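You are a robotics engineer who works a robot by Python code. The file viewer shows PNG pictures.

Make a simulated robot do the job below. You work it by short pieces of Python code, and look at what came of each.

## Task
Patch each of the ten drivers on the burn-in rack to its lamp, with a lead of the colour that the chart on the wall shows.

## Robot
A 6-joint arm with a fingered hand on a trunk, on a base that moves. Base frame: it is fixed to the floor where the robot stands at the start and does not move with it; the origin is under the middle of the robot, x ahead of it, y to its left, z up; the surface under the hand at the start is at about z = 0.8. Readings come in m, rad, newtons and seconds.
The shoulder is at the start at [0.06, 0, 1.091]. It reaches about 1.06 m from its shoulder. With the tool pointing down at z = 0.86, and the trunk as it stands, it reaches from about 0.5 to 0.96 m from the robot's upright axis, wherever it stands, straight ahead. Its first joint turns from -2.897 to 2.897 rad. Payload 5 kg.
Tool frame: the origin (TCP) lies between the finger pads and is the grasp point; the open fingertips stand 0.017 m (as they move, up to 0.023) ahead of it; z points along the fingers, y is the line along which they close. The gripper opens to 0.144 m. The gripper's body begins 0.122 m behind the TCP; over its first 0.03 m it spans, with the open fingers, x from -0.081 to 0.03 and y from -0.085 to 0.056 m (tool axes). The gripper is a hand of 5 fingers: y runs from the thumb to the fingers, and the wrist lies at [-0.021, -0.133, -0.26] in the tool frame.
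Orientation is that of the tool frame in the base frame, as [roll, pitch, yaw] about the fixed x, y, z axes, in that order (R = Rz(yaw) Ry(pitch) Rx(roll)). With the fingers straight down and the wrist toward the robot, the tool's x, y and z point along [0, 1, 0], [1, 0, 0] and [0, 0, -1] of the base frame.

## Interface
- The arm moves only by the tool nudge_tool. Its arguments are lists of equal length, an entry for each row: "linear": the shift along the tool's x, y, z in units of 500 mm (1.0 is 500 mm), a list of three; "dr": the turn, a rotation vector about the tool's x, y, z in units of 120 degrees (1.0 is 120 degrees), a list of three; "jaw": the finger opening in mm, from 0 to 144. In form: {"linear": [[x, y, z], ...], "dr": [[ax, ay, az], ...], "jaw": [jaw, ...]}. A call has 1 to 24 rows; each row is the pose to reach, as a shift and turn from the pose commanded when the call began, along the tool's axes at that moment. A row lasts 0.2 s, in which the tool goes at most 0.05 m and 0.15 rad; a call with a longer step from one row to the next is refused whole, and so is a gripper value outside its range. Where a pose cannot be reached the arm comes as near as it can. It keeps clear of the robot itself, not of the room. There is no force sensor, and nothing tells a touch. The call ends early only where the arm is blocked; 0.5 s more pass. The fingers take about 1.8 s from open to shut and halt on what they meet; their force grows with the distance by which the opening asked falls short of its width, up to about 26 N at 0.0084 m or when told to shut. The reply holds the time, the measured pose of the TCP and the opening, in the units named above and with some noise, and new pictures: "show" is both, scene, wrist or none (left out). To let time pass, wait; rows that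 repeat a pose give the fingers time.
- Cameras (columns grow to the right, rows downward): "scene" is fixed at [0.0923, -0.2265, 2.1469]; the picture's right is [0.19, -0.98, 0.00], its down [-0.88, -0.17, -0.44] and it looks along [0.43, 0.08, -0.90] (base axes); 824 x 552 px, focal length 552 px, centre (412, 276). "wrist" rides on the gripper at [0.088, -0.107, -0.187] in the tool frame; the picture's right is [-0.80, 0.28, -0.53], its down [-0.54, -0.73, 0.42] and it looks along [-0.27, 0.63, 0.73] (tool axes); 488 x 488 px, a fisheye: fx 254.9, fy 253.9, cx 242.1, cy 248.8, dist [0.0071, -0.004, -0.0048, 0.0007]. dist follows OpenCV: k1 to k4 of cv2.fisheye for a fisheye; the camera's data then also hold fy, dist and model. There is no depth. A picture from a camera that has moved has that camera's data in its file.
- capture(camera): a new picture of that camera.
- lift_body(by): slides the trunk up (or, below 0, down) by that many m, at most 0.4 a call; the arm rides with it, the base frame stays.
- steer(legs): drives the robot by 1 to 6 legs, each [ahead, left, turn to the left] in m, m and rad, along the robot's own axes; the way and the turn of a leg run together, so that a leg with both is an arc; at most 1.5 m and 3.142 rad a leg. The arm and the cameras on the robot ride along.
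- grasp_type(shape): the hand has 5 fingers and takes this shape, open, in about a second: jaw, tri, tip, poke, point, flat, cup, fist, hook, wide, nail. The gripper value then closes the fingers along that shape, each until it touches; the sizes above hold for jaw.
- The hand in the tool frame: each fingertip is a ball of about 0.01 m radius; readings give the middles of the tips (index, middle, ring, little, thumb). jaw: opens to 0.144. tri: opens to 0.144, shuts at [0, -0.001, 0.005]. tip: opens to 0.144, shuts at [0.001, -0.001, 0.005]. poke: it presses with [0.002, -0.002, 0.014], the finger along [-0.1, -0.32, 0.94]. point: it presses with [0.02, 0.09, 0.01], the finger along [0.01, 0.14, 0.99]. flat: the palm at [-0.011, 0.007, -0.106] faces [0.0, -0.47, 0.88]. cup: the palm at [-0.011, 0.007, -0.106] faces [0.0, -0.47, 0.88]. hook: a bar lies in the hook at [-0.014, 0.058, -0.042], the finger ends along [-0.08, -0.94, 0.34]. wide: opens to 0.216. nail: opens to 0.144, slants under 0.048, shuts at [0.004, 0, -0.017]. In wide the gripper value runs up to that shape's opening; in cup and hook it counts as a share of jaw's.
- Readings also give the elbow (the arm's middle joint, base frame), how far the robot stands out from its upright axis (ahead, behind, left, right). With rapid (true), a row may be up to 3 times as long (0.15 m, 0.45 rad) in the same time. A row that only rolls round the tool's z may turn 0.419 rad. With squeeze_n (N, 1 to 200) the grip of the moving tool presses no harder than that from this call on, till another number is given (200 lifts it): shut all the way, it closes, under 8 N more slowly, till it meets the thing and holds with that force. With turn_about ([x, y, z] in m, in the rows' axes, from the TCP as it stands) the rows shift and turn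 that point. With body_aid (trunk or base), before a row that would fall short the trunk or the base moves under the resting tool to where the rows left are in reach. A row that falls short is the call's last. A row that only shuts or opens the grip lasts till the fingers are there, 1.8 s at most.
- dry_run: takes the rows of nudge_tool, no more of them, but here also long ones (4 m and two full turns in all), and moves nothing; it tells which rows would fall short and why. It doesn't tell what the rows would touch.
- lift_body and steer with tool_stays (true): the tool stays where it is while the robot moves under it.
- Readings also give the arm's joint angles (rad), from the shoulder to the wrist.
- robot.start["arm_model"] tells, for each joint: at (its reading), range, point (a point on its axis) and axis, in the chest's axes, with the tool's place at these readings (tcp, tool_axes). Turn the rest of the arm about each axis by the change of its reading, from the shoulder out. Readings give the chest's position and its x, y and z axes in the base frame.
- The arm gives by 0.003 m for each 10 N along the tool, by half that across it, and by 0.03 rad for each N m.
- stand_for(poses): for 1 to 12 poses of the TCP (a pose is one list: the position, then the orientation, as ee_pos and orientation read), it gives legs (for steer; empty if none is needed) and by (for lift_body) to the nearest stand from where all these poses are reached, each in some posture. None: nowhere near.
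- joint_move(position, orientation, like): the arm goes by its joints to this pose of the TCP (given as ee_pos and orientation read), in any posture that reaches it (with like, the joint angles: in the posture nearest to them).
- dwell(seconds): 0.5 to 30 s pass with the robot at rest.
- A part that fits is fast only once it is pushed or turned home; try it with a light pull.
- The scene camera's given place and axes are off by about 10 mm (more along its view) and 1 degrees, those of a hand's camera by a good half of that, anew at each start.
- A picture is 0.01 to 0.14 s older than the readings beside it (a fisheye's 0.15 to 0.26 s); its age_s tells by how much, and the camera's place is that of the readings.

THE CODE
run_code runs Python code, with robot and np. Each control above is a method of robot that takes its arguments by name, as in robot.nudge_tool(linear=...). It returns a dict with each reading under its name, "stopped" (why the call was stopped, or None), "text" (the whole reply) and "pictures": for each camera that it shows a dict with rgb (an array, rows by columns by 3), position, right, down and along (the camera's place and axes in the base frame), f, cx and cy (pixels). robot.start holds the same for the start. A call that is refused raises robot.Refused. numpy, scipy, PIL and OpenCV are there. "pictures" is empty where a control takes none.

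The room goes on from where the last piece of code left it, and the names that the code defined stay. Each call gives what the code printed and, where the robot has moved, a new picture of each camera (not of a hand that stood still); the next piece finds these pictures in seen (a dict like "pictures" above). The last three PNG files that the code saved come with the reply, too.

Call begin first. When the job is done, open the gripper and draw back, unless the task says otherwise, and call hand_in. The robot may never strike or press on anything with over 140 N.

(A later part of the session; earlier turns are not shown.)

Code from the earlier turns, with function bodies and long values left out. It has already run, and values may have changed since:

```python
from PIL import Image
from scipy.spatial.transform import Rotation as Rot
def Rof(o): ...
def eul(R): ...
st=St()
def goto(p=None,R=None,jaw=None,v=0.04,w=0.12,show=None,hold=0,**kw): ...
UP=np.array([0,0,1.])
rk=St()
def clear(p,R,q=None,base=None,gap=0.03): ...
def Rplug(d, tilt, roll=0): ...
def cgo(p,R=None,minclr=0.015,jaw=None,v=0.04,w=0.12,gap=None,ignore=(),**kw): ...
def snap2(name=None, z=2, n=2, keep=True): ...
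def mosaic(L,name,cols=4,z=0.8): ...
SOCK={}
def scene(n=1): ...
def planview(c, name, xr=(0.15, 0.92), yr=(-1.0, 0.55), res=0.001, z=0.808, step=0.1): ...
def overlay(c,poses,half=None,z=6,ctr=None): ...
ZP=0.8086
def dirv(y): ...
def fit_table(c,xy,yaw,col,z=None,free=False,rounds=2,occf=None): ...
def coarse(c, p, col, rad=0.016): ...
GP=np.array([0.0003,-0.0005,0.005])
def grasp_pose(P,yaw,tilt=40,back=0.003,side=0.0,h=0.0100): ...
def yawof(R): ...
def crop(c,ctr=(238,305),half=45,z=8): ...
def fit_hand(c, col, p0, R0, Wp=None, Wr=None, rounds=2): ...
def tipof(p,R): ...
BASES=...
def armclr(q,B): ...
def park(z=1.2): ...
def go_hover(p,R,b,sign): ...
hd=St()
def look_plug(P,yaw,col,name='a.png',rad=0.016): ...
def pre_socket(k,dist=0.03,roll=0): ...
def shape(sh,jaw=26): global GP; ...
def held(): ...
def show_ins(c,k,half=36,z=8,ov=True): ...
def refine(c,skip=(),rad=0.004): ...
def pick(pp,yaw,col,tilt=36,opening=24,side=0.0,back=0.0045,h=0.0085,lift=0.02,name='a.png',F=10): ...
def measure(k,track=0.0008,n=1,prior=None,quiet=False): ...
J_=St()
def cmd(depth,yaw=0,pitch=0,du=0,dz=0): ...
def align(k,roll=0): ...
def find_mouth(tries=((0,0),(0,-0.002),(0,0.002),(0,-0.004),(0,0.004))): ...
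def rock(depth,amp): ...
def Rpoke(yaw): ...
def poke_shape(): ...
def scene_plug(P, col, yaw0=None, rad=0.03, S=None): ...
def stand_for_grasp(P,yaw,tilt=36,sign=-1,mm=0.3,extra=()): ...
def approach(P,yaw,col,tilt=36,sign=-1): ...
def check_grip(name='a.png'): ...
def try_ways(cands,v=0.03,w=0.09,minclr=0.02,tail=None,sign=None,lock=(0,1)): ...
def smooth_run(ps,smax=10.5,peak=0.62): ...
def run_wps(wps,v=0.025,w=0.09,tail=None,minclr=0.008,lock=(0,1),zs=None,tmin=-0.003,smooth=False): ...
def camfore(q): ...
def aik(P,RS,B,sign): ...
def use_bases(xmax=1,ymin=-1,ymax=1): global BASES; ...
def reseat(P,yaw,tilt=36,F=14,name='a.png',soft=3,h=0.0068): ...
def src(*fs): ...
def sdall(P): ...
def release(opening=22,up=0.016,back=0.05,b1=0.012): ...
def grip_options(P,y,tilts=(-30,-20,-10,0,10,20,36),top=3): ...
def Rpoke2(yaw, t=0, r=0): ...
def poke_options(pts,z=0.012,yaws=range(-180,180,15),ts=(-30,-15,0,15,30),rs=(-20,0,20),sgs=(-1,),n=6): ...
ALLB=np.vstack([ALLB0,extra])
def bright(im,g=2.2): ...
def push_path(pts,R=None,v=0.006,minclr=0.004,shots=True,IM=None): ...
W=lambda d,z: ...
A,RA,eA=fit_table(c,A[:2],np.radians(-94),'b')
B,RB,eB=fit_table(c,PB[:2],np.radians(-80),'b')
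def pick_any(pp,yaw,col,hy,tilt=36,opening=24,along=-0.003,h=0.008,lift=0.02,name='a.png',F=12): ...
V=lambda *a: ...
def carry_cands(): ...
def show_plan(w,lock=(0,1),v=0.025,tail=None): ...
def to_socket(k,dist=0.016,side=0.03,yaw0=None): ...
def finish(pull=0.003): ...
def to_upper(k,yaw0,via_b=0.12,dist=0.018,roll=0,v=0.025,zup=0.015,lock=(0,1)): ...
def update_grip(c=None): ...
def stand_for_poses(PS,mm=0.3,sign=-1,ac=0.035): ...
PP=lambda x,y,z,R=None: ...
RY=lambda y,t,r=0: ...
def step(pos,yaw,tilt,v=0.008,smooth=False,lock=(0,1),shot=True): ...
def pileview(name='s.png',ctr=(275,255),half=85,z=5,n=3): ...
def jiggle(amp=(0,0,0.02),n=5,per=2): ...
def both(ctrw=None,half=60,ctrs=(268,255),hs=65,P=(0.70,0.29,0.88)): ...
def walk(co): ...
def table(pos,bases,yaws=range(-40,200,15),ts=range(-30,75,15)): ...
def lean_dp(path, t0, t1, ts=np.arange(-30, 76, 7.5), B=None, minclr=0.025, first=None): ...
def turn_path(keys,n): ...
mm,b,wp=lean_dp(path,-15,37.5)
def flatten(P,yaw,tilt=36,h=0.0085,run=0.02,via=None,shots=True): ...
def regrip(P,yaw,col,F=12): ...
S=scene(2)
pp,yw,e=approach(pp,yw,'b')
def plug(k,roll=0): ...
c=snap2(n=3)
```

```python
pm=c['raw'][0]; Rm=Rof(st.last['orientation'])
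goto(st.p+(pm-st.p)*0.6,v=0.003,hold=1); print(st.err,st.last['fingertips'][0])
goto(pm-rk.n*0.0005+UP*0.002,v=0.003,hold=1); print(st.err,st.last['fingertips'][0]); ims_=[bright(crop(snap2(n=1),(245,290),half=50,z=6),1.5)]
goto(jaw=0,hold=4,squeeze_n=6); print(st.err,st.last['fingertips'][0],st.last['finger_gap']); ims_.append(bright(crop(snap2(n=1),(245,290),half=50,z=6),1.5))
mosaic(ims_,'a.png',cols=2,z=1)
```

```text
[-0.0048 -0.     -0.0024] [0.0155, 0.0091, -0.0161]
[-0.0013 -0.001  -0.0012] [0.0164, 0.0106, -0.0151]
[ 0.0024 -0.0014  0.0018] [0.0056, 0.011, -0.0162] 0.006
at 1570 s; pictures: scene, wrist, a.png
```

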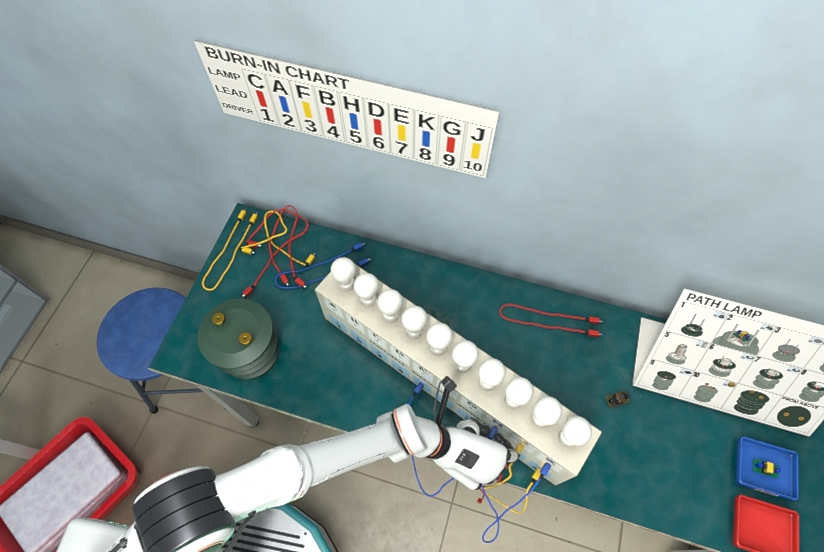

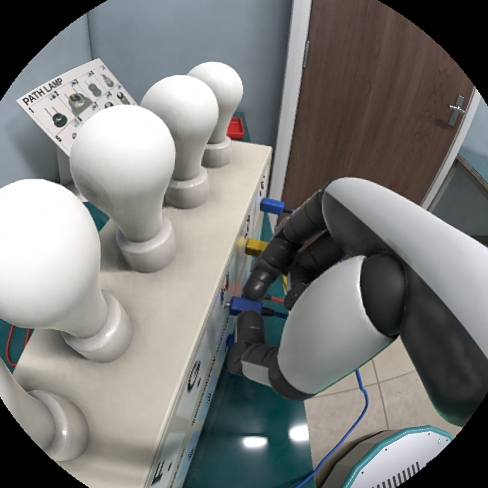

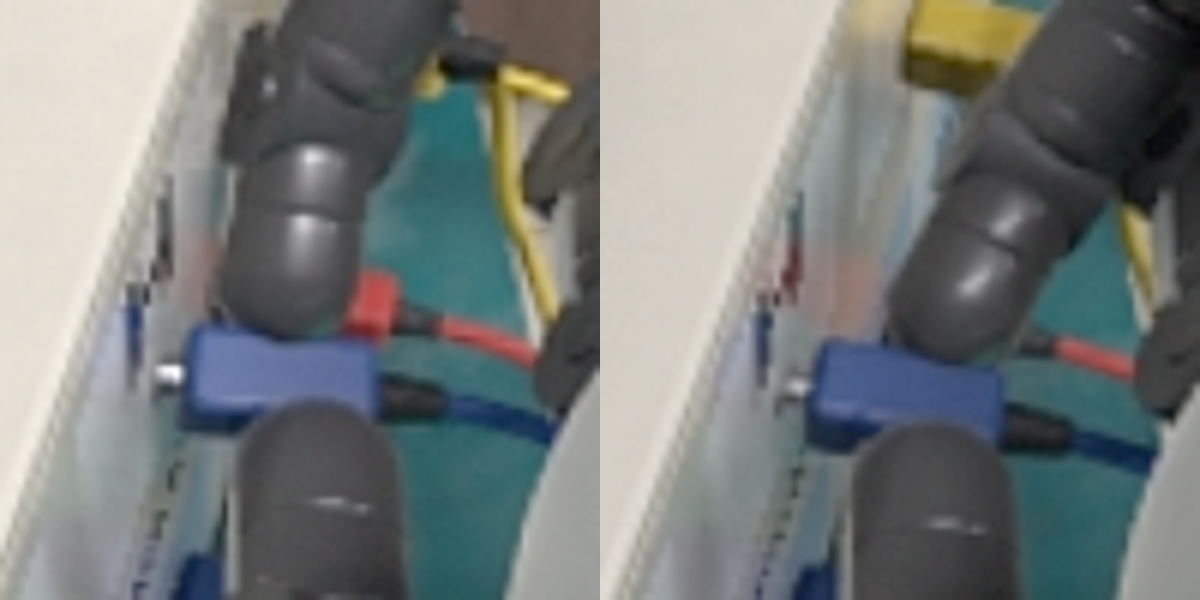

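```python
goto(st.p+rk.n*0.002,v=0.002,hold=1); goto(jaw=0,hold=3,squeeze_n=15); print(st.err,st.last['fingertips'][0],st.last['fingertips'][4],st.last['finger_gap'])
c=snap2(n=2); p,R,e=fit_hand(c,'b',hd.p,hd.R,np.array([hd.R[:,0]/0.003,hd.R[:,1]/0.001,hd.R[:,2]/0.001]),np.array([1/0.1,1/0.05,1/0.15]),rounds=3)
print((1000*hd.R.T@(p-hd.p)).round(1),np.degrees(Rot.from_matrix(hd.R.T@R).as_rotvec()).round(1),e,'balls',R.T@(c['tips'][0]-p),R.T@(c['tips'][4]-p))
c=measure('H',prior=(p,R),n=2); Image.fromarray(show_ins(c,'H',half=30,z=12)).save('a.png')
```

```text
[ 0.0009 -0.0007  0.0022] [0.0056, 0.011, -0.0162] [0.0003, -0.0171, -0.018] 0.0065
[-3.   1.3 -0.8] [-0.5 -2.3  5.7] 0.8449282802515217 balls [-0.0029 -0.0143  0.0059] [-0.006   0.0137  0.0051]
few dots 1
H pin(u,n,z) [ 0.7  3.4 -2.3] yaw,pitch [-4.9  2.5] slip -2.8 fit 0.85 dots 0 lag -1.2
at 1573 s; pictures: scene, wrist, a.png
```

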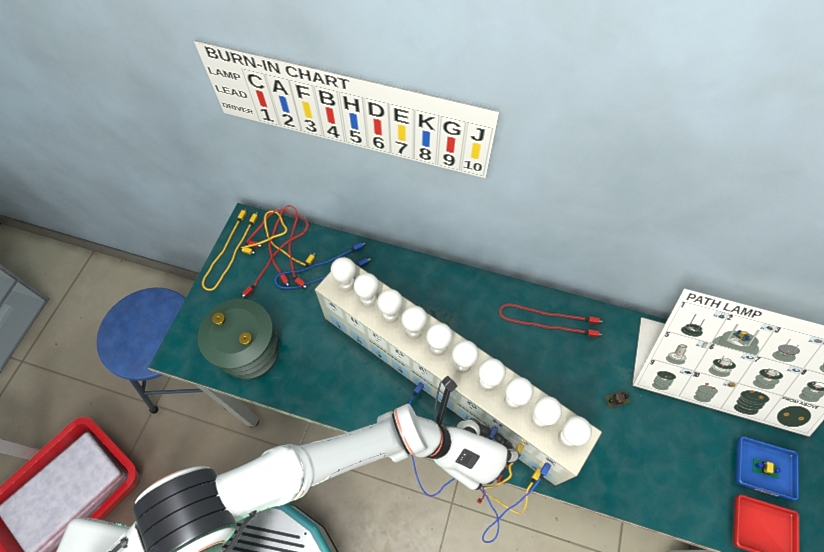

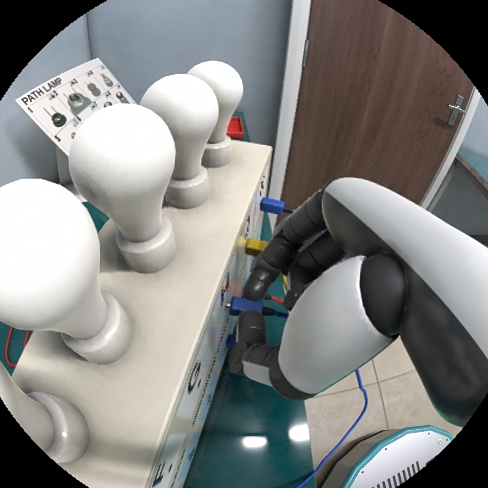

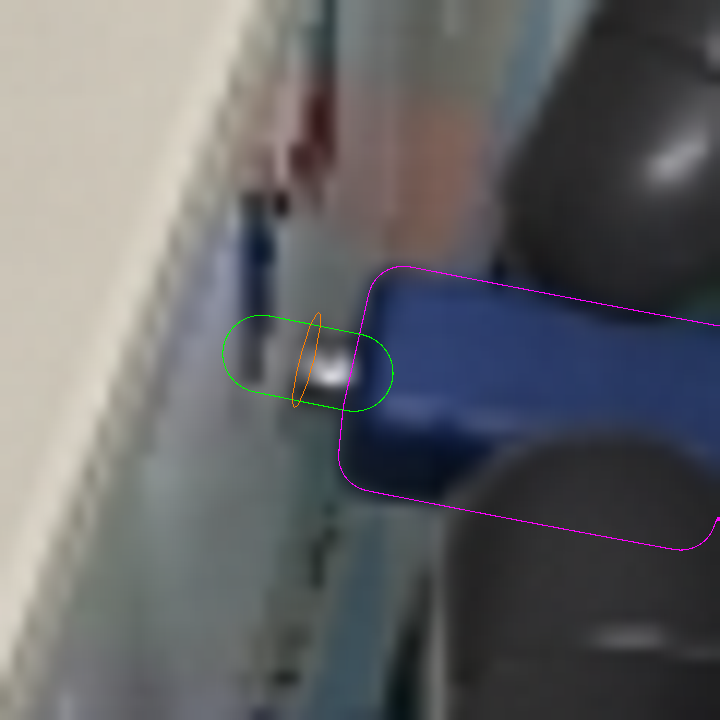

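```python
def regrip_in_socket(k,npin,lean=44,back=0.0045,F=18,roll=0):
    tl=np.linalg.norm(tipof(hd.p,hd.R)-hd.p); ctr=SOCK[k]+rk.n*(npin-tl); R=Rplug(rk.n,lean,roll); g=ctr-rk.n*back+UP*0.0005
    p=g-R@(GP+V(0,-0.002,0)); print({a:b for a,b in clear(p,R,gap=0.02).items() if b<0.04})
    goto(jaw=21,hold=2); goto(p,R,v=0.002,w=0.05,hold=2); c0=refine(snap2(n=1)); goto(jaw=0,hold=1,squeeze_n=5); goto(jaw=0,hold=3,squeeze_n=F)
    c=refine(snap2(n=2)); Rw=np.array([rk.n,np.cross(UP,rk.n),UP]).T; p0=c['Ree'].T@(ctr-c['ee']); R0=c['Ree'].T@Rw
    hd.p,hd.R,e=fit_hand(c,hd.col,p0,R0,np.array([R0[:,0]/0.002,R0[:,1]/0.001,R0[:,2]/0.0005]),np.array([1/0.1,1/0.02,1/0.06])); hd.tilt=lean
    print('fit %.2f'%e,'balls',hd.R.T@(c['tips'][0]-hd.p),hd.R.T@(c['tips'][4]-hd.p),'gap',c['gap'])
    J_.k=k; J_.roll=roll; J_.yaw=0; J_.tip=tipof(hd.p,hd.R); J_.o=np.zeros(3); t=st.p+st.R@J_.tip-SOCK[k]; J_.o=V(t@rk.u,0,t[2]); J_.depth=float(t@rk.n)
    J_.c=measure(k); J_.ims=[crop(c0,(240,300),half=30,z=6),show_ins(J_.c,k,half=30,z=6)]; print(J_.o,J_.depth); mosaic(J_.ims,'a.png',cols=2,z=1.5)
regrip_in_socket('H',0.003)
```

```text
{'rack': 0.015, 'plugs': 0.007}
fit 0.74 balls [-0.0024 -0.0153  0.0032] [-0.0047  0.0134  0.0016] gap 0.0067
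H pin(u,n,z) [-0.3  2.6  0.1] yaw,pitch [-2.6  0.5] slip 0.0 fit 0.68 dots 4 lag 1.0
[-0.0018  0.     -0.0007] 0.002951682021461841
at 1582 s; pictures: scene, wrist, a.png
```

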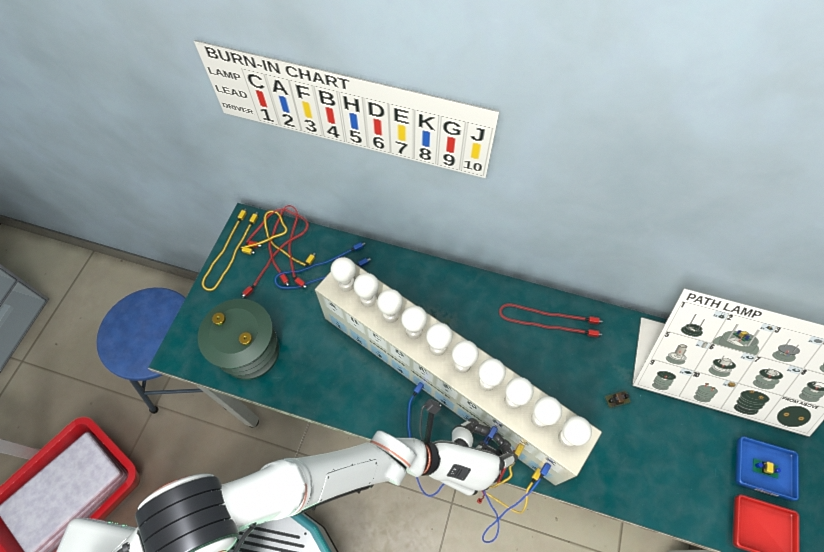

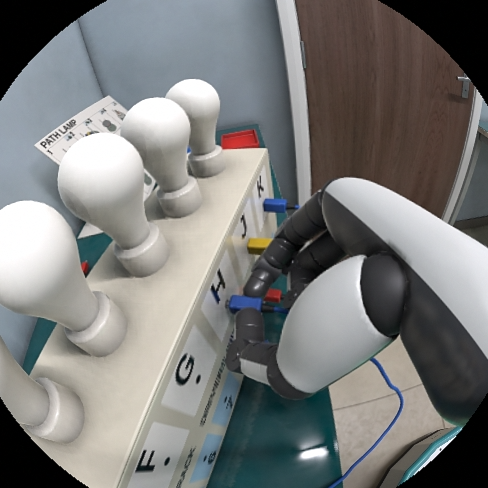

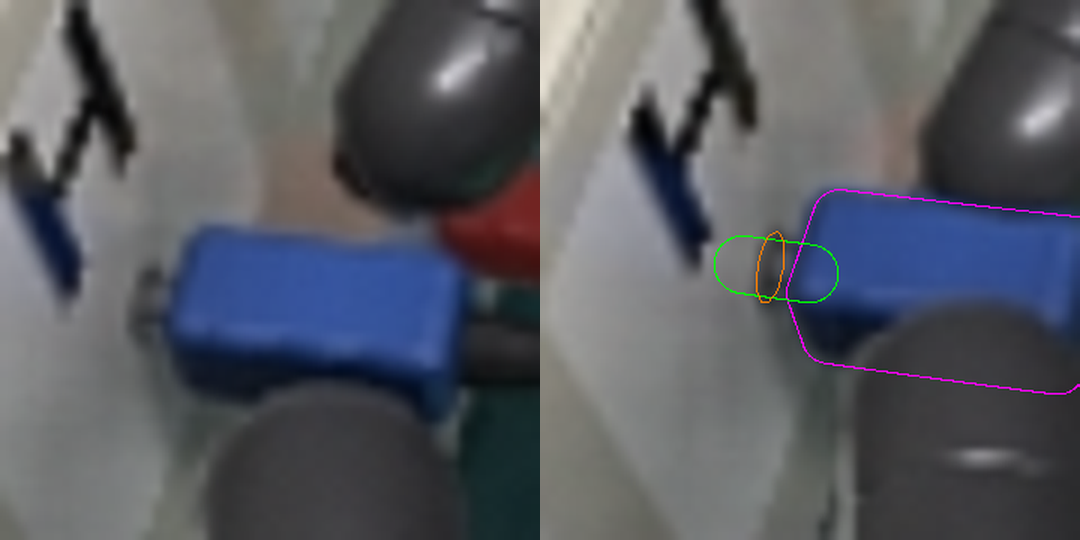

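```python
SQ=[20]
def align(k,roll=0):
    J_.k=k; J_.roll=roll; J_.yaw=0; J_.o=np.zeros(3); J_.ims=[]
    goto(jaw=0,hold=3,squeeze_n=SQ[0]); c=measure(k,n=2); held(); hd.p,hd.R=c['plug']; J_.tip=tipof(hd.p,hd.R); J_.ims.append(show_ins(c,k,half=30,z=6))
    J_.yaw=float(np.clip(-c['ang'][0]*0.8+1.0,-6,8))
    for d in (-0.012,-0.0065):
        goto(*cmd(d),v=0.006,w=0.05,hold=1); c=measure(k); t=c['ee']+c['Ree']@J_.tip-SOCK[k]; e=np.array([t@rk.u,t@rk.n-d,t[2]]); J_.o-=0.6*e
    J_.ims.append(show_ins(c,k,half=30,z=6)); J_.c=c; return c
def push_home(maxn=16,lagt=0.0036,amp=5):
    hist=[]; c=J_.c; home=0.0050 if hd.col=='r' else 0.0057
    for i in range(maxn):
        n=c['off'][1]; slip=-(c['plug'][0]-hd.p)@hd.R[:,0]
        want=n+max(slip,0)+lagt+0.0008; J_.depth=float(np.clip(want,J_.depth-0.001,J_.depth+(0.003 if i==0 else 0.0016 if n<home else 0.0012)))
        rock(J_.depth,amp if n<0.0052 else 2.5); held()
        if st.last['fingertips'][0][0]>0.0105:
            goto(jaw=0,hold=2,squeeze_n=6); goto(*cmd(J_.depth-0.004),v=0.003); print('index finger swung aside: eased off'); J_.c=measure(J_.k); break
        pr=(hd.p+hd.R[:,0]*((c['plug'][0]-hd.p)@hd.R[:,0]),hd.R); print('  d %.1f'%(J_.depth*1e3),'gap %.1f'%(1e3*st.last['finger_gap']),end=' '); c=measure(J_.k,prior=pr); hist.append(c['off'][1]); J_.c=c
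        if np.abs(c['off'][[0,2]]).max()>0.004 or c['fit']>2.5: print('odd'); break
        if len(hist)>=2 and min(hist[-2:])>home and hist[-1]-hist[-2]<0.00035: J_.ims.append(show_ins(c,J_.k,half=30,z=6,ov=False)); return True
        if len(hist)>=4 and hist[-1]-hist[-4]<0.0005: print('stalled'); break
    J_.ims.append(show_ins(c,J_.k,half=30,z=6,ov=False)); return False
finish()
```

```text
d 6.0 gap 6.8 H pin(u,n,z) [-0.6  3.5 -0.5] yaw,pitch [-6.7  0.9] slip -0.4 fit 0.71 dots 4 lag 2.0
  d 7.6 gap 6.6 H pin(u,n,z) [-0.4  4.4 -0.4] yaw,pitch [-5.   0.5] slip -0.2 fit 0.69 dots 4 lag 3.2
  d 9.1 gap 6.5 H pin(u,n,z) [ 0.2  5.5 -0.6] yaw,pitch [-4.2  0.6] slip -0.6 fit 0.72 dots 4 lag 2.4
  d 10.5 gap 7.0 H pin(u,n,z) [-0.3  5.8 -0. ] yaw,pitch [-4.1  0.5] slip -1.3 fit 0.67 dots 4 lag 3.8
  d 11.6 gap 7.0 H pin(u,n,z) [-0.4  5.8 -0. ] yaw,pitch [-4.2  0.9] slip -2.0 fit 0.72 dots 4 lag 2.9
pull H pin(u,n,z) [-0.5  5.5  0.4] yaw,pitch [-4.9  0.8] slip -0.5 fit 0.71 dots 4 lag -0.4
{'rack': 0.022, 'plugs': 0.014}
H gap to face 0.5 mm roll,pitch,yaw [-0.5 -2.7  4.2] fit 0.85 dots ['F', '6', 'G', '7']
at 1612 s; pictures: scene, wrist, a.png
```

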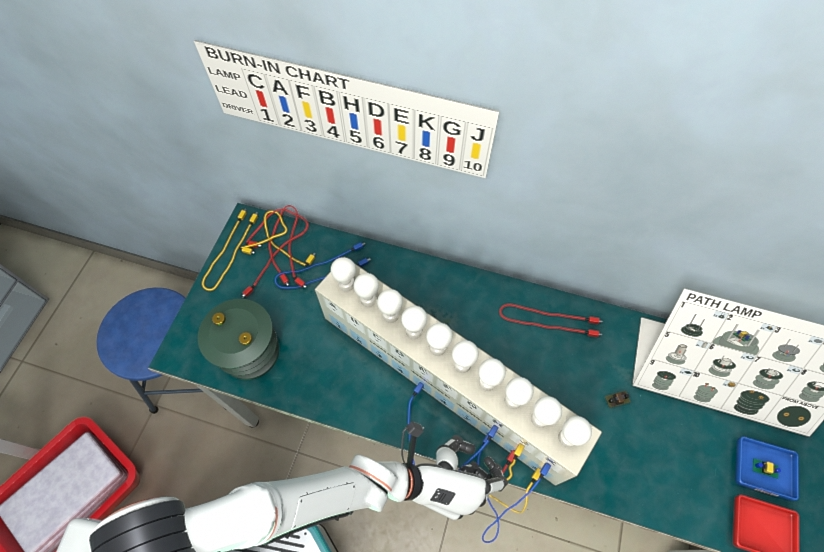

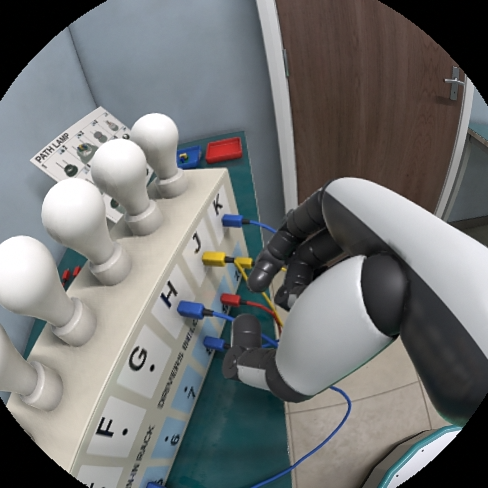

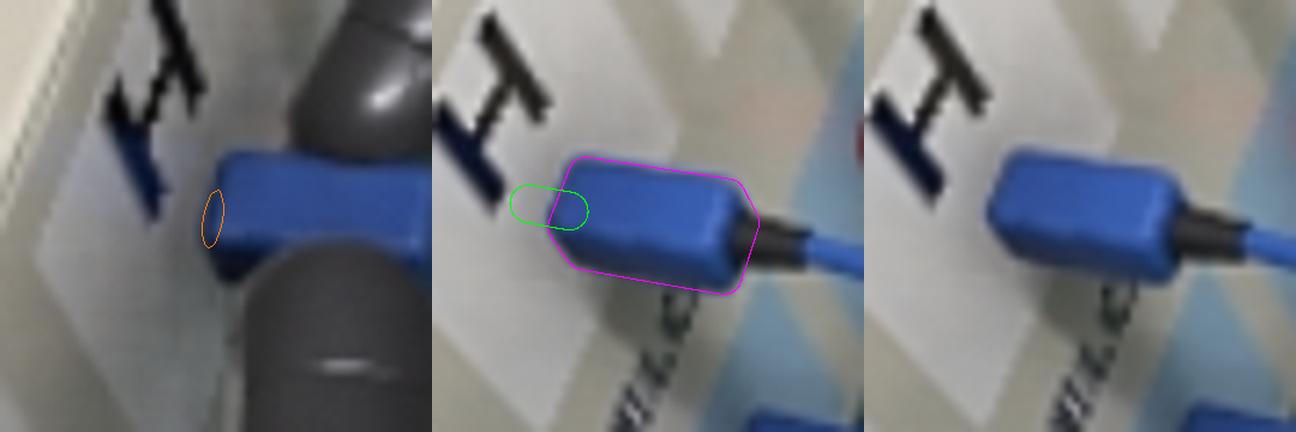

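```python
goto(st.p-rk.n*0.03+UP*0.04,v=0.012); cgo(st.p-rk.n*0.07+UP*0.06-rk.u*0.1,v=0.03)
c=snap2('w.png'); S=scene(3); planview(S,'s.png',xr=(0.1,0.95),yr=(-0.8,0.55),res=0.001); pileview('p.png')
```

```text
at 1616 s; pictures: scene, wrist, w.png, s.png, p.png
```

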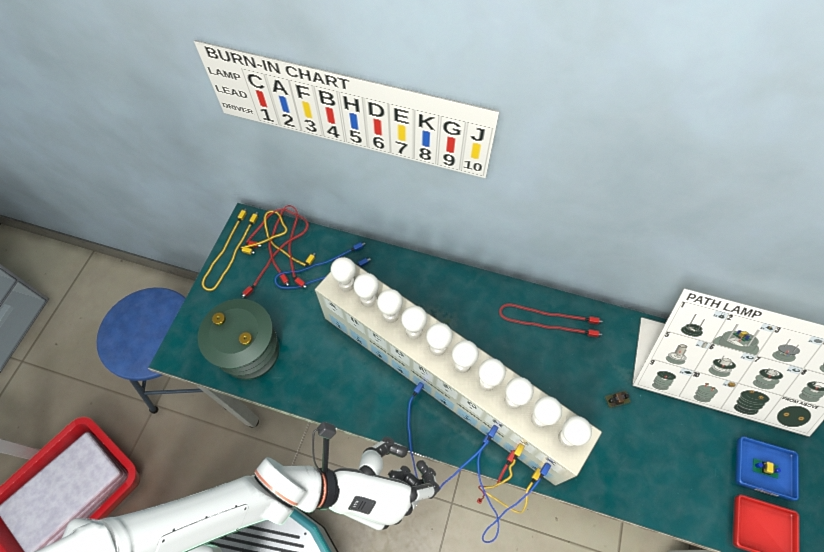

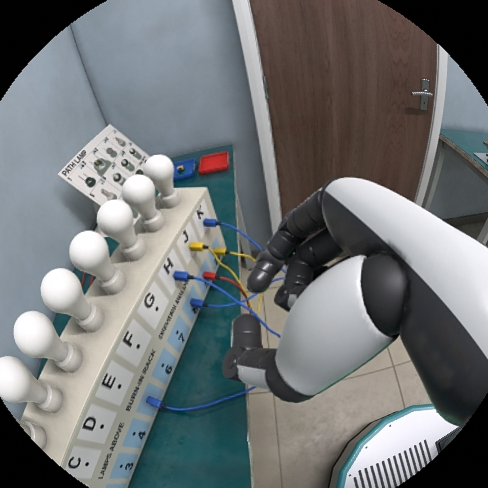

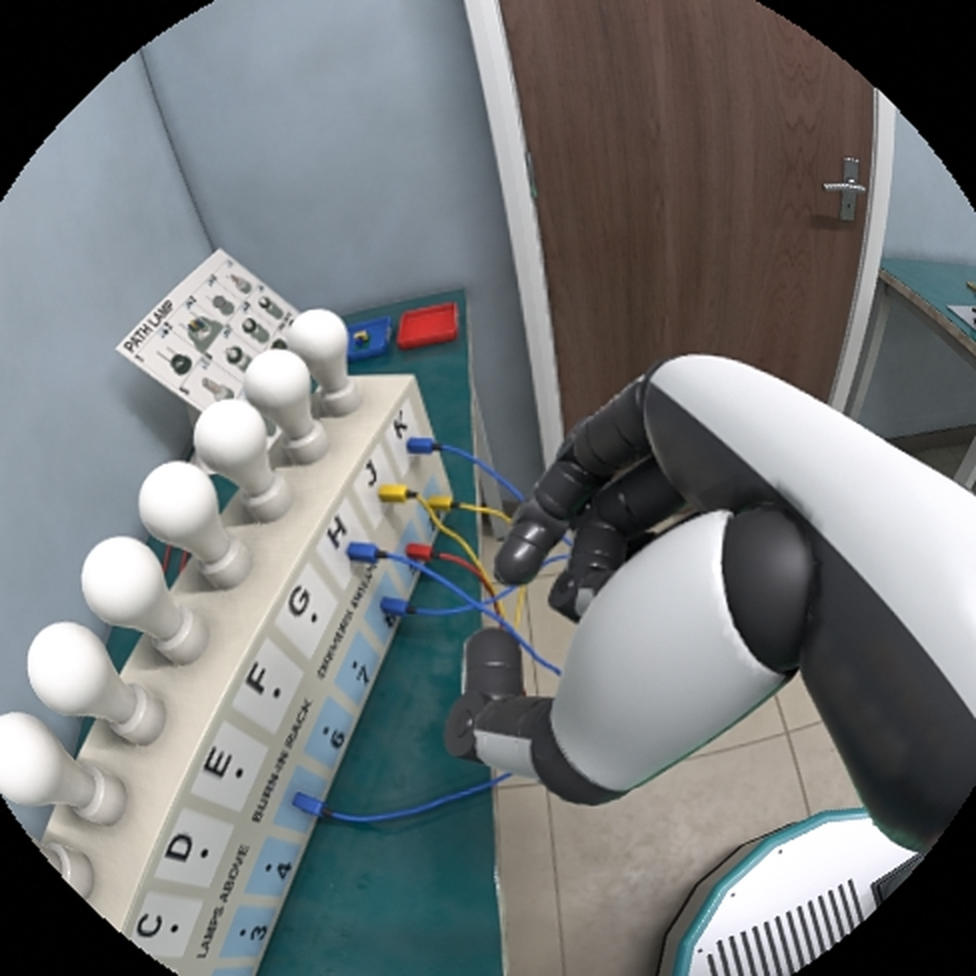

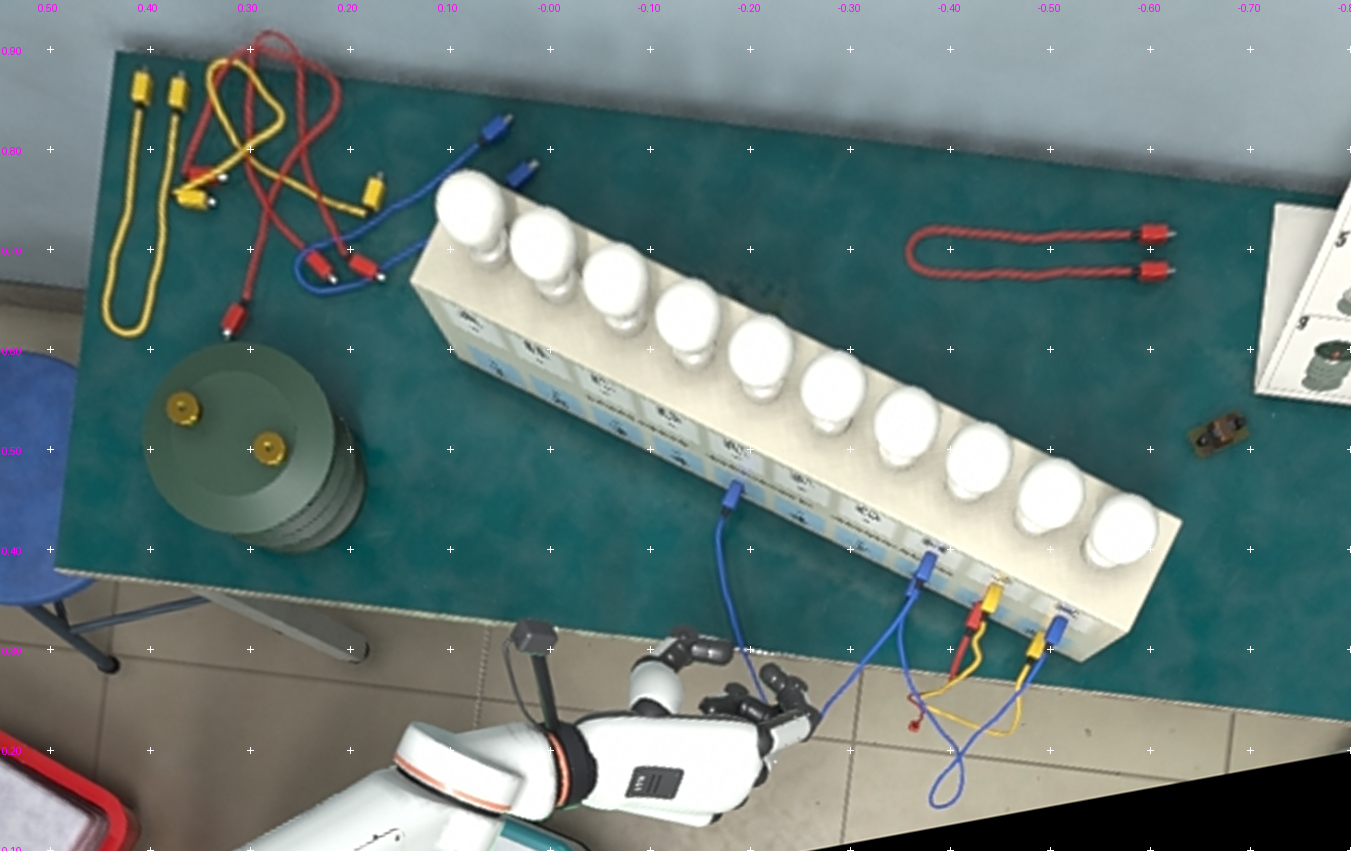

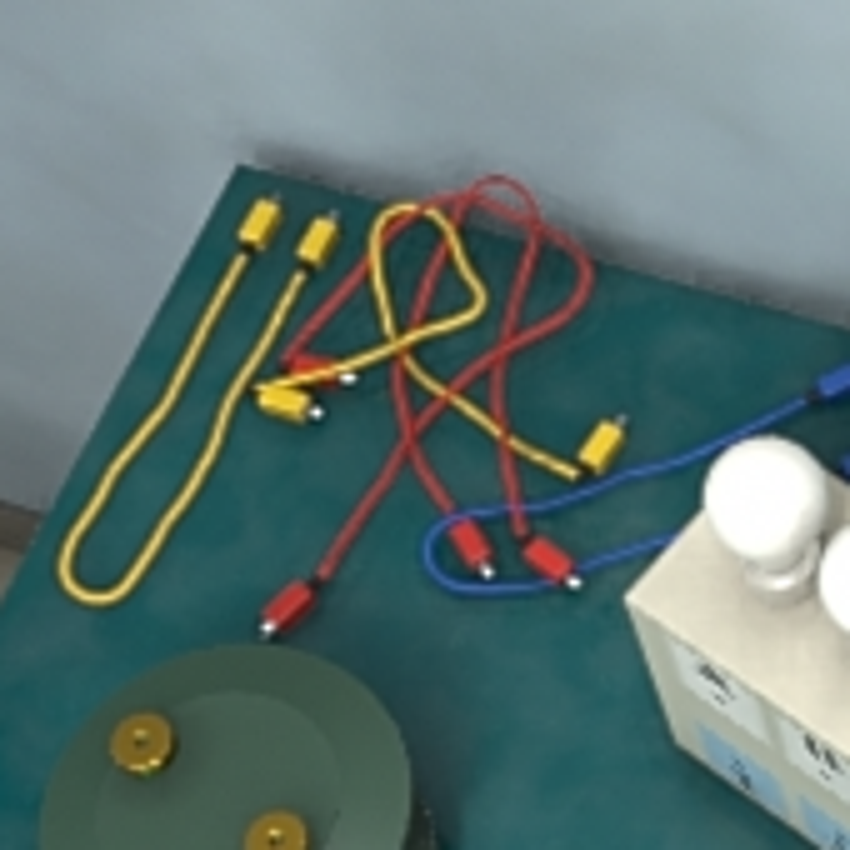

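```python
use_bases()
for k in ('1','2','3','4','A','B','C'):
    for roll in (0,10,20,30):
        R=Rplug(rk.n,36,roll); out=[]
        for d in (-0.009,0.06):
            p=SOCK[k]-rk.n*d-R@V(0.0218,-0.003,0); cl=clear(p,R,gap=0.01); q,m=aik(p,R,BASES,-1); m=np.where(armclr(q,BASES)>0.03,m,-1); out.append((cl['plamp'],cl['table'],round(float(m.max()),2),int((m>0.25).sum())))
        print(k,roll,out)
for y in (0.05,0.0,-0.04):
    print(y,[(x,[clear(*grasp_pose((x,y),np.radians(h),36))['plamp'] for h in (-26,0,30)]) for x in (0.39,0.43,0.47)])
```

```text
1 0 [(-0.037, 0.038, 0.75, 150), (-0.047, 0.038, 0.75, 154)]
1 10 [(-0.019, 0.032, 0.69, 157), (-0.028, 0.032, 0.7, 160)]
1 20 [(-0.002, 0.026, 0.61, 162), (-0.004, 0.026, 0.6, 152)]
1 30 [(0.02, 0.021, 0.55, 125), (0.019, 0.021, 0.52, 124)]
2 0 [(-0.005, 0.038, 0.75, 199), (-0.006, 0.038, 0.75, 183)]
2 10 [(0.022, 0.032, 0.7, 196), (0.022, 0.032, 0.71, 180)]
2 20 [(0.05, 0.026, 0.6, 187), (0.05, 0.026, 0.62, 169)]
2 30 [(0.079, 0.021, 0.53, 132), (0.078, 0.021, 0.56, 123)]
3 0 [(0.021, 0.038, 0.75, 224), (0.032, 0.038, 0.75, 202)]
3 10 [(0.06, 0.032, 0.71, 225), (0.069, 0.032, 0.72, 205)]
3 20 [(0.097, 0.026, 0.6, 194), (0.105, 0.026, 0.63, 175)]
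3 30 [(0.134, 0.021, 0.53, 120), (0.141, 0.021, 0.56, 124)]
4 0 [(0.076, 0.038, 0.75, 258), (0.085, 0.038, 0.75, 230)]
4 10 [(0.115, 0.032, 0.71, 248), (0.123, 0.032, 0.69, 224)]
4 20 [(0.154, 0.026, 0.63, 196), (0.161, 0.026, 0.6, 190)]
4 30 [(0.193, 0.021, 0.56, 119), (0.199, 0.021, 0.55, 119)]
A 0 [(0.018, 0.122, 0.74, 125), (0.002, 0.122, 0.73, 124)]
A 10 [(0.03, 0.116, 0.66, 119), (0.013, 0.116, 0.65, 113)]
A 20 [(0.043, 0.11, 0.56, 101), (0.022, 0.11, 0.56, 86)]
A 30 [(0.055, 0.105, 0.49, 72), (0.033, 0.105, 0.48, 65)]
B 0 [(0.059, 0.122, 0.75, 167), (0.054, 0.122, 0.75, 143)]
B 10 [(0.08, 0.116, 0.68, 146), (0.067, 0.116, 0.66, 132)]
B 20 [(0.097, 0.11, 0.56, 116), (0.078, 0.11, 0.58, 102)]
B 30 [(0.112, 0.105, 0.47, 68), (0.089, 0.105, 0.49, 60)]
C 0 [(0.093, 0.122, 0.75, 191), (0.095, 0.122, 0.75, 170)]
C 10 [(0.123, 0.116, 0.65, 171), (0.123, 0.116, 0.67, 153)]
C 20 [(0.15, 0.11, 0.56, 116), (0.14, 0.11, 0.57, 108)]
C 30 [(0.174, 0.105, 0.49, 62), (0.151, 0.105, 0.48, 61)]
0.05 [(0.39, [0.015, 0.046, 0.1]), (0.43, [-0.011, 0.022, 0.071]), (0.47, [-0.039, 0.007, 0.048])]
0.0 [(0.39, [0.038, 0.082, 0.134]), (0.43, [0.002, 0.061, 0.11]), (0.47, [-0.029, 0.048, 0.091])]
-0.04 [(0.39, [0.055, 0.114, 0.165]), (0.43, [0.023, 0.097, 0.144]), (0.47, [-0.005, 0.086, 0.127])]
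at 1616 s; pictures: none, as the robot has not moved
```

```python
o=poke_options([(0.699,-0.604),(0.655,-0.604)],ts=(-15,0,15),rs=(0,15,30),n=8)
for x in grip_options((0.637,-0.60),-103,tilts=(-20,-10,0,10,20,30))[:8]: print(x)
```

```text
(0.052, 30, 0, 15, -1, 0.053, 0.004, 0.59, [-0.04, -0.57, 0.0, 1.18], 29)
   (0.052, 15, 0, 15, -1, 0.045, 0.004, 0.58, [-0.02, -0.39, 0.0, 1.18], 44)
   (0.049, 45, 0, 15, -1, 0.044, 0.004, 0.39, [-0.04, -0.57, 0.0, 1.18], 17)
   (0.049, 0, 15, 15, -1, 0.053, 0.004, 0.66, [-0.02, -0.39, 0.0, 1.18], 9)
   (0.047, 105, -15, 0, -1, 0.035, 0.004, 0.67, [-0.02, -0.25, 0.0, 1.18], 62)
   (0.045, 90, 0, 0, -1, 0.03, 0.004, 0.57, [-0.02, -0.3, 0.0, 1.18], 44)
   (0.042, 30, -15, 15, -1, 0.033, 0.005, 0.57, [-0.02, -0.39, 0.0, 1.18], 49)
   (0.042, 15, 15, 30, -1, 0.043, 0.005, 0.36, [-0.04, -0.57, 0.0, 1.18], 19)
(np.float64(0.052), 1, -20, 0, 1, 0.053, 0.004, np.float64(0.41), [-0.04, -0.57, 0.0, 1.18], 10)
(np.float64(0.052), 1, -20, 0, -1, 0.053, 0.004, np.float64(0.41), [-0.04, -0.57, 0.0, 1.18], 10)
(np.float64(0.051), 1, 10, 0, 1, 0.038, 0.004, np.float64(0.43), [0.0, -0.2, 0.0, 1.16], 46)
(np.float64(0.051), 1, 10, 0, -1, 0.038, 0.004, np.float64(0.43), [0.0, -0.2, 0.0, 1.16], 33)
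(0.048, 1, 0, 15, 1, 0.052, 0.004, np.float64(0.54), [0.0, -0.15, 0.0, 1.16], 51)
(0.048, 1, 0, 15, -1, 0.052, 0.004, np.float64(0.54), [0.0, -0.15, 0.0, 1.16], 44)
(0.048, 1, -20, -15, 1, 0.063, 0.004, np.float64(0.61), [-0.05, -0.55, 0.0, 1.09], 19)
(0.048, 1, -20, -15, -1, 0.063, 0.004, np.float64(0.61), [-0.05, -0.55, 0.0, 1.09], 19)
at 1616 s; pictures: none, as the robot has not moved
```

```python
ALLB1=ALLB.copy(); ALLB=ALLB1[~((ALLB1[:,0]>-0.09)&(ALLB1[:,1]<-0.08))]; use_bases()
o=poke_options([(0.699,-0.604),(0.655,-0.604)],yaws=range(-15,130,15),ts=(-15,0,15),rs=(0,15,30),n=4)
for x in grip_options((0.637,-0.60),-103,tilts=(-20,-10,0,10,20,30))[:4]: print(x)
_,y_,t_,r_,*_x=o[0]; Rp=Rpoke2(y_,t_,r_); park(1.2); poke_shape()
PS=[(PP(0.699,-0.604,0.05)-Rp[:,0]*0.02,Rp),(PP(0.699,-0.604,0.012),Rp),(PP(0.655,-0.604,0.012),Rp)]
b=stand_for_poses(PS,mm=0.35); go_hover(*PS[0],b,-1); c=snap2(n=2)
A,RA,eA=fit_table(c,(0.680,-0.604),np.radians(-90),'r'); B,RB,eB=fit_table(c,(0.716,-0.604),np.radians(-90),'r'); print(A,np.degrees(yawof(RA)),eA,B,np.degrees(yawof(RB)),eB)
Image.fromarray(bright(overlay(c,[(A,RA),(B,RB)],half=50,z=7),1.6)).save('a.png')
```

```text
(0.052, 30, 0, 15, -1, 0.053, 0.004, 0.53, [-0.1, -0.5, 0.0, 1.16], 4)
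   (0.049, 15, 0, 15, -1, 0.045, 0.004, 0.4, [-0.1, -0.35, 0.0, 1.16], 9)
   (0.048, 45, 0, 15, -1, 0.044, 0.004, 0.37, [-0.1, -0.55, 0.0, 1.16], 4)
   (0.047, 105, -15, 0, -1, 0.035, 0.004, 0.5, [-0.1, -0.35, 0.0, 1.16], 37)
(np.float64(0.05), 1, 10, 0, 1, 0.038, 0.004, np.float64(0.41), [-0.3, -0.55, 0.0, 1.09], 24)
(0.048, 1, -20, -15, 1, 0.063, 0.004, np.float64(0.6), [-0.1, -0.55, 0.0, 1.16], 2)
(0.048, 1, -20, -15, -1, 0.063, 0.004, np.float64(0.6), [-0.1, -0.55, 0.0, 1.16], 2)
(np.float64(0.047), 1, 0, 15, 1, 0.052, 0.004, np.float64(0.47), [-0.25, -0.55, 0.0, 1.0], 26)
stand [-0.1517  0.2511  0.0001  1.1607] -1.0
Traceback (most recent call last):
  File "code178", line 6, in <module>
    b=stand_for_poses(PS,mm=0.35); go_hover(*PS[0],b,-1); c=snap2(n=2)
  File "code142", line 5, in stand_for_poses
    cost=np.linalg.norm(B[:,:2]-B[0,:2],axis=1)+0.2*(np.abs(B[:,3]-B[0,3])>0.02)+3*np.clip(mm-m,0,None)+100*(m<0.08); k=cost.argmin(); print('stand',B[k],m[k].round(2)); assert m[k]>0.08
                                                                                                                                                                                 ^^^^^^^^^
AssertionError
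at 1620 s; pictures: scene, wrist
```

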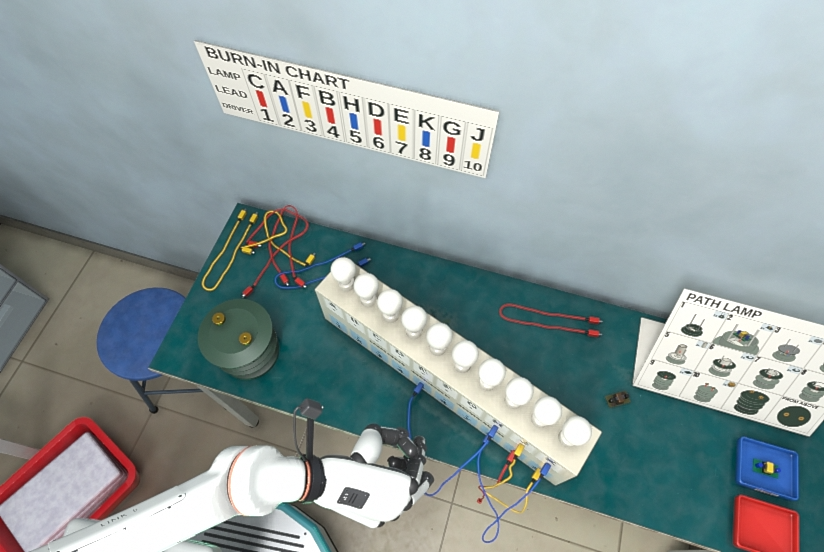

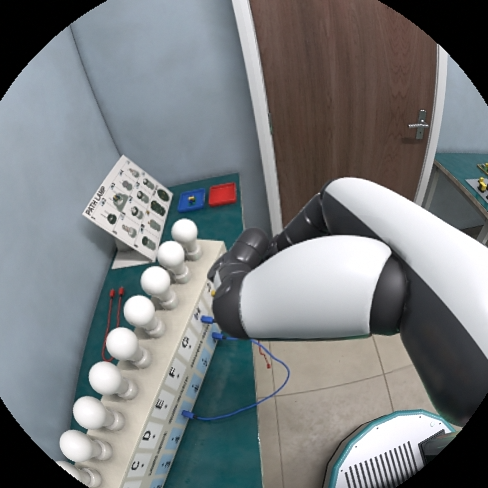

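```python
Rp=Rpoke2(105,-15,0)
PS=[(PP(0.699,-0.604,0.05)-Rp[:,0]*0.02,Rp),(PP(0.699,-0.604,0.012),Rp),(PP(0.655,-0.604,0.012),Rp)]
print([{k:v for k,v in clear(p,R).items() if v<0.07} for p,R in PS])
b=stand_for_poses(PS,mm=0.35); go_hover(*PS[0],b,-1); c=snap2(n=2)
A,RA,eA=fit_table(c,(0.680,-0.604),np.radians(-90),'r'); B,RB,eB=fit_table(c,(0.716,-0.604),np.radians(-90),'r'); print(A,np.degrees(yawof(RA)),eA,B,np.degrees(yawof(RB)),eB)
Image.fromarray(bright(overlay(c,[(A,RA),(B,RB)],half=50,z=7),1.6)).save('a.png')
```

```text
[{'table': 0.045, 'wall': 0.045, 'sheet': 0.021}, {'table': 0.004, 'wall': 0.052, 'sheet': 0.039}, {'table': 0.004, 'rack': 0.035, 'lamps': 0.059, 'sheet': 0.045}]
stand [-0.1  -0.4   0.    1.16] 0.47
[ 0.6812 -0.6046  0.8086] -90.04810145168608 0.6027856677565439 [ 0.7183 -0.6046  0.8086] -89.88497501105793 0.6790690717361341
at 1631 s; pictures: scene, wrist, a.png
```

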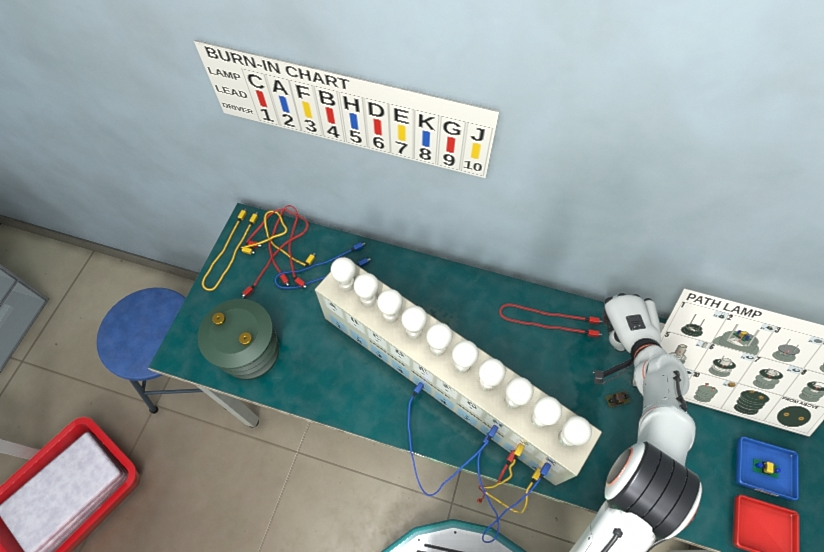

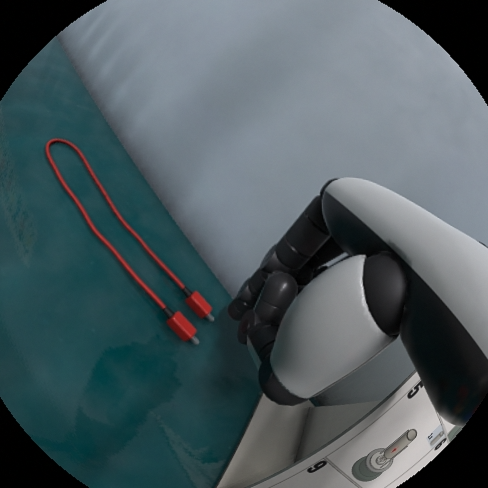

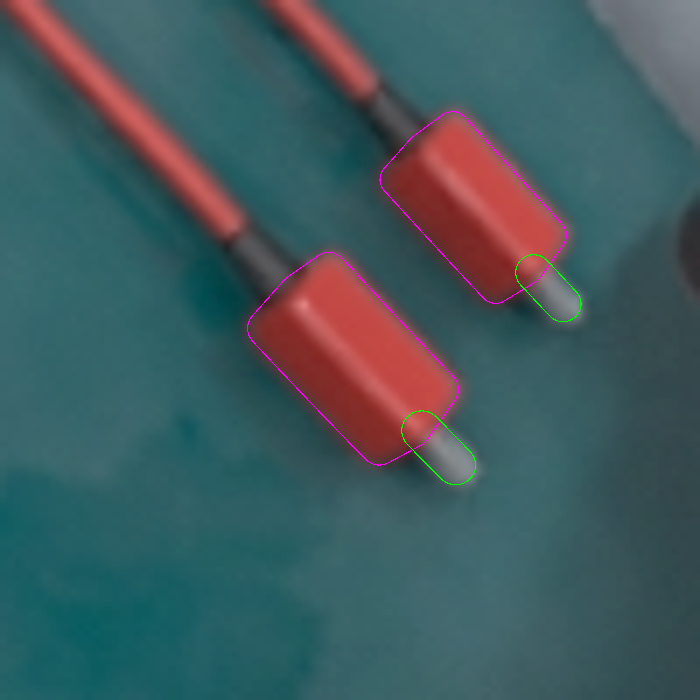

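```python
g=(A+B)/2
push_path([(g[0],-0.601,0.03)],v=0.012,shots=False); push_path([(g[0],-0.601,0.012)],v=0.004,shots=False); push_path([(g[0]-0.043,-0.601,0.012),(g[0]-0.038,-0.601,0.014)],v=0.005,shots=False)
push_path([(g[0]-0.03,-0.605,0.055)],v=0.012,shots=False); c=snap2(n=2)
P0=V(0.641,-0.602,ZP); A,RA,eA=fit_table(c,coarse(c,P0,'r',0.015),np.radians(-100),'r'); print(A,np.degrees(yawof(RA)),eA)
for x in [x for x in grip_options(A[:2],np.degrees(yawof(RA)),tilts=(-20,-10,0,10,20)) if x[4]==-1][:6]: print(x)
Image.fromarray(bright(overlay(c,[(A,RA)],half=50,z=6),1.6)).save('a.png')
```

```text
[ 0.7   -0.601  0.03 ] err [-0.0006 -0.0001 -0.0019]
[ 0.7   -0.601  0.012] err [ 0.0004 -0.0004 -0.0004]
[ 0.657 -0.601  0.012] err [-0.0015  0.     -0.0017]
[ 0.662 -0.601  0.014] err [-0.001  -0.0024 -0.0017]
[ 0.67  -0.605  0.055] err [ 0.     -0.0015  0.0001]
[ 0.6383 -0.6021  0.8086] -106.38032645400035 0.6228425509312449
(0.048, 1, -20, -15, -1, 0.068, -0.018, np.float64(0.65), [-0.1, -0.55, 0.0, 1.16], 3)
(np.float64(0.046), 1, -10, 0, -1, 0.065, -0.019, np.float64(0.21), [-0.1, -0.55, 0.0, 1.16], 1)
(np.float64(0.045), 1, -10, -15, -1, 0.064, -0.019, np.float64(0.43), [-0.1, -0.55, 0.0, 1.16], 4)
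(np.float64(0.042), 1, 10, 0, -1, 0.035, -0.02, np.float64(0.23), [-0.1, -0.3, 0.0, 1.16], 5)
(np.float64(0.04), 1, 0, 15, -1, 0.052, -0.02, np.float64(0.26), [-0.1, -0.3, 0.0, 1.16], 12)
(np.float64(0.039), 1, 0, -15, -1, 0.048, -0.02, np.float64(0.22), [-0.1, -0.55, 0.0, 1.16], 2)
at 1641 s; pictures: scene, wrist, a.png
```

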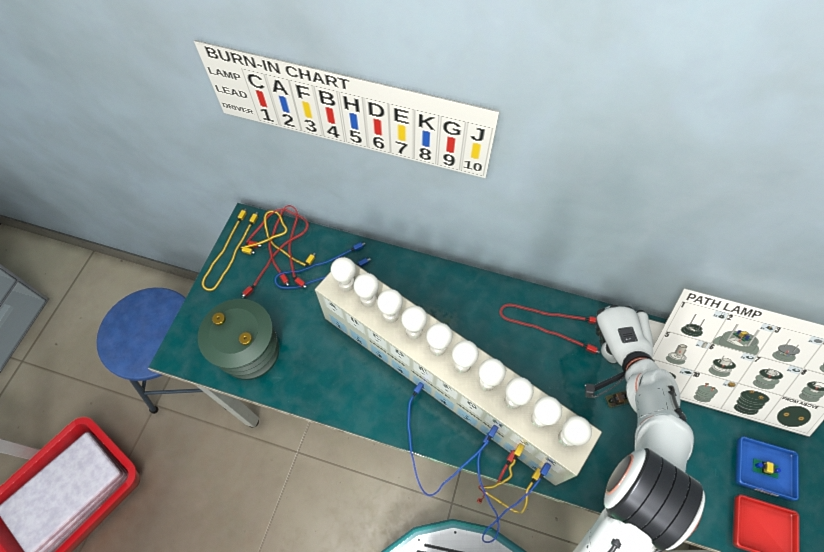

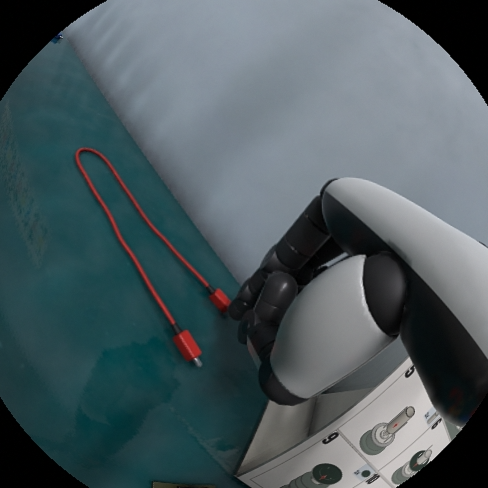

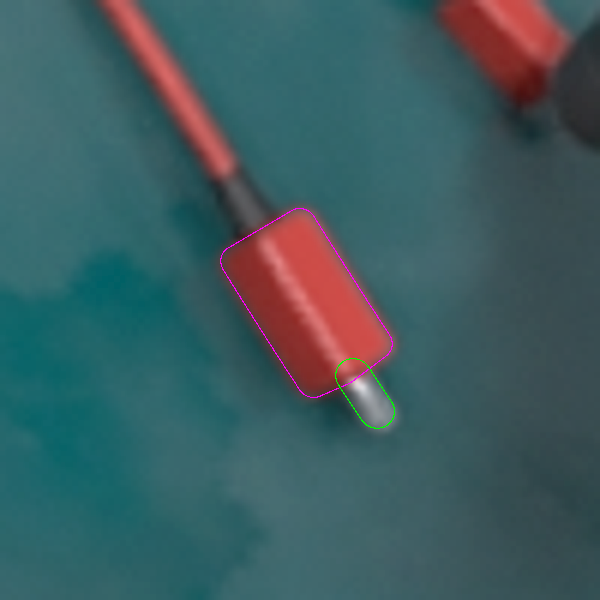

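```python
cgo(st.p+V(-0.03,0.04,0.11),v=0.02); shape('nail',26)
best=[]
for hy in (78,82,86):
    for t in (0,5,10,15):
        p,R=grasp_pose(A,np.radians(hy),t,back=0); ph=p+UP*0.035-dirv(np.radians(hy))*0.015; mc=min(v for x in (p,ph) for k,v in clear(x,R,gap=0.024).items() if k!='table')
        m=np.min([np.where(armclr(q,BASES)>0.035,m,-1) for q,m in (aik(x,R,BASES,-1) for x in (p,ph,p+UP*0.1))],0); i=m.argmax(); best.append((round(float(m[i]),2),mc,hy,t,BASES[i].tolist()))
best.sort(reverse=True); print(*best[:6],sep='\n')
_,_,hy,t,b=[x for x in best if x[1]>0.02][0]
p,R=grasp_pose(A,np.radians(hy),t,back=0); ph=p+UP*0.035-dirv(np.radians(hy))*0.015
go_hover(ph,R,V(*b),-1); pp,yw,e=look_plug(A,yawof(RA),'r'); print(hy,t)
```

```text
(0.47, 0.004, 86, 15, [-0.14999999999999958, -0.3999999999999999, 0.0, 1.09])
(0.4, 0.007, 82, 15, [-0.09999999999999953, -0.34999999999999987, 0.0, 1.16])
(0.36, 0.015, 86, 10, [-0.09999999999999953, -0.34999999999999987, 0.0, 1.16])
(0.33, 0.027, 86, 5, [-0.09999999999999953, -0.2999999999999998, 0.0, 1.16])
(0.33, 0.011, 78, 15, [-0.09999999999999953, -0.34999999999999987, 0.0, 1.16])
(0.29, 0.018, 82, 10, [-0.09999999999999953, -0.34999999999999987, 0.0, 1.16])
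plug [ 0.6368 -0.6008  0.8086] yaw -106.1 fit 0.73 moved [-0.0015  0.0012]
86 5
at 1656 s; pictures: scene, wrist, a.png
```

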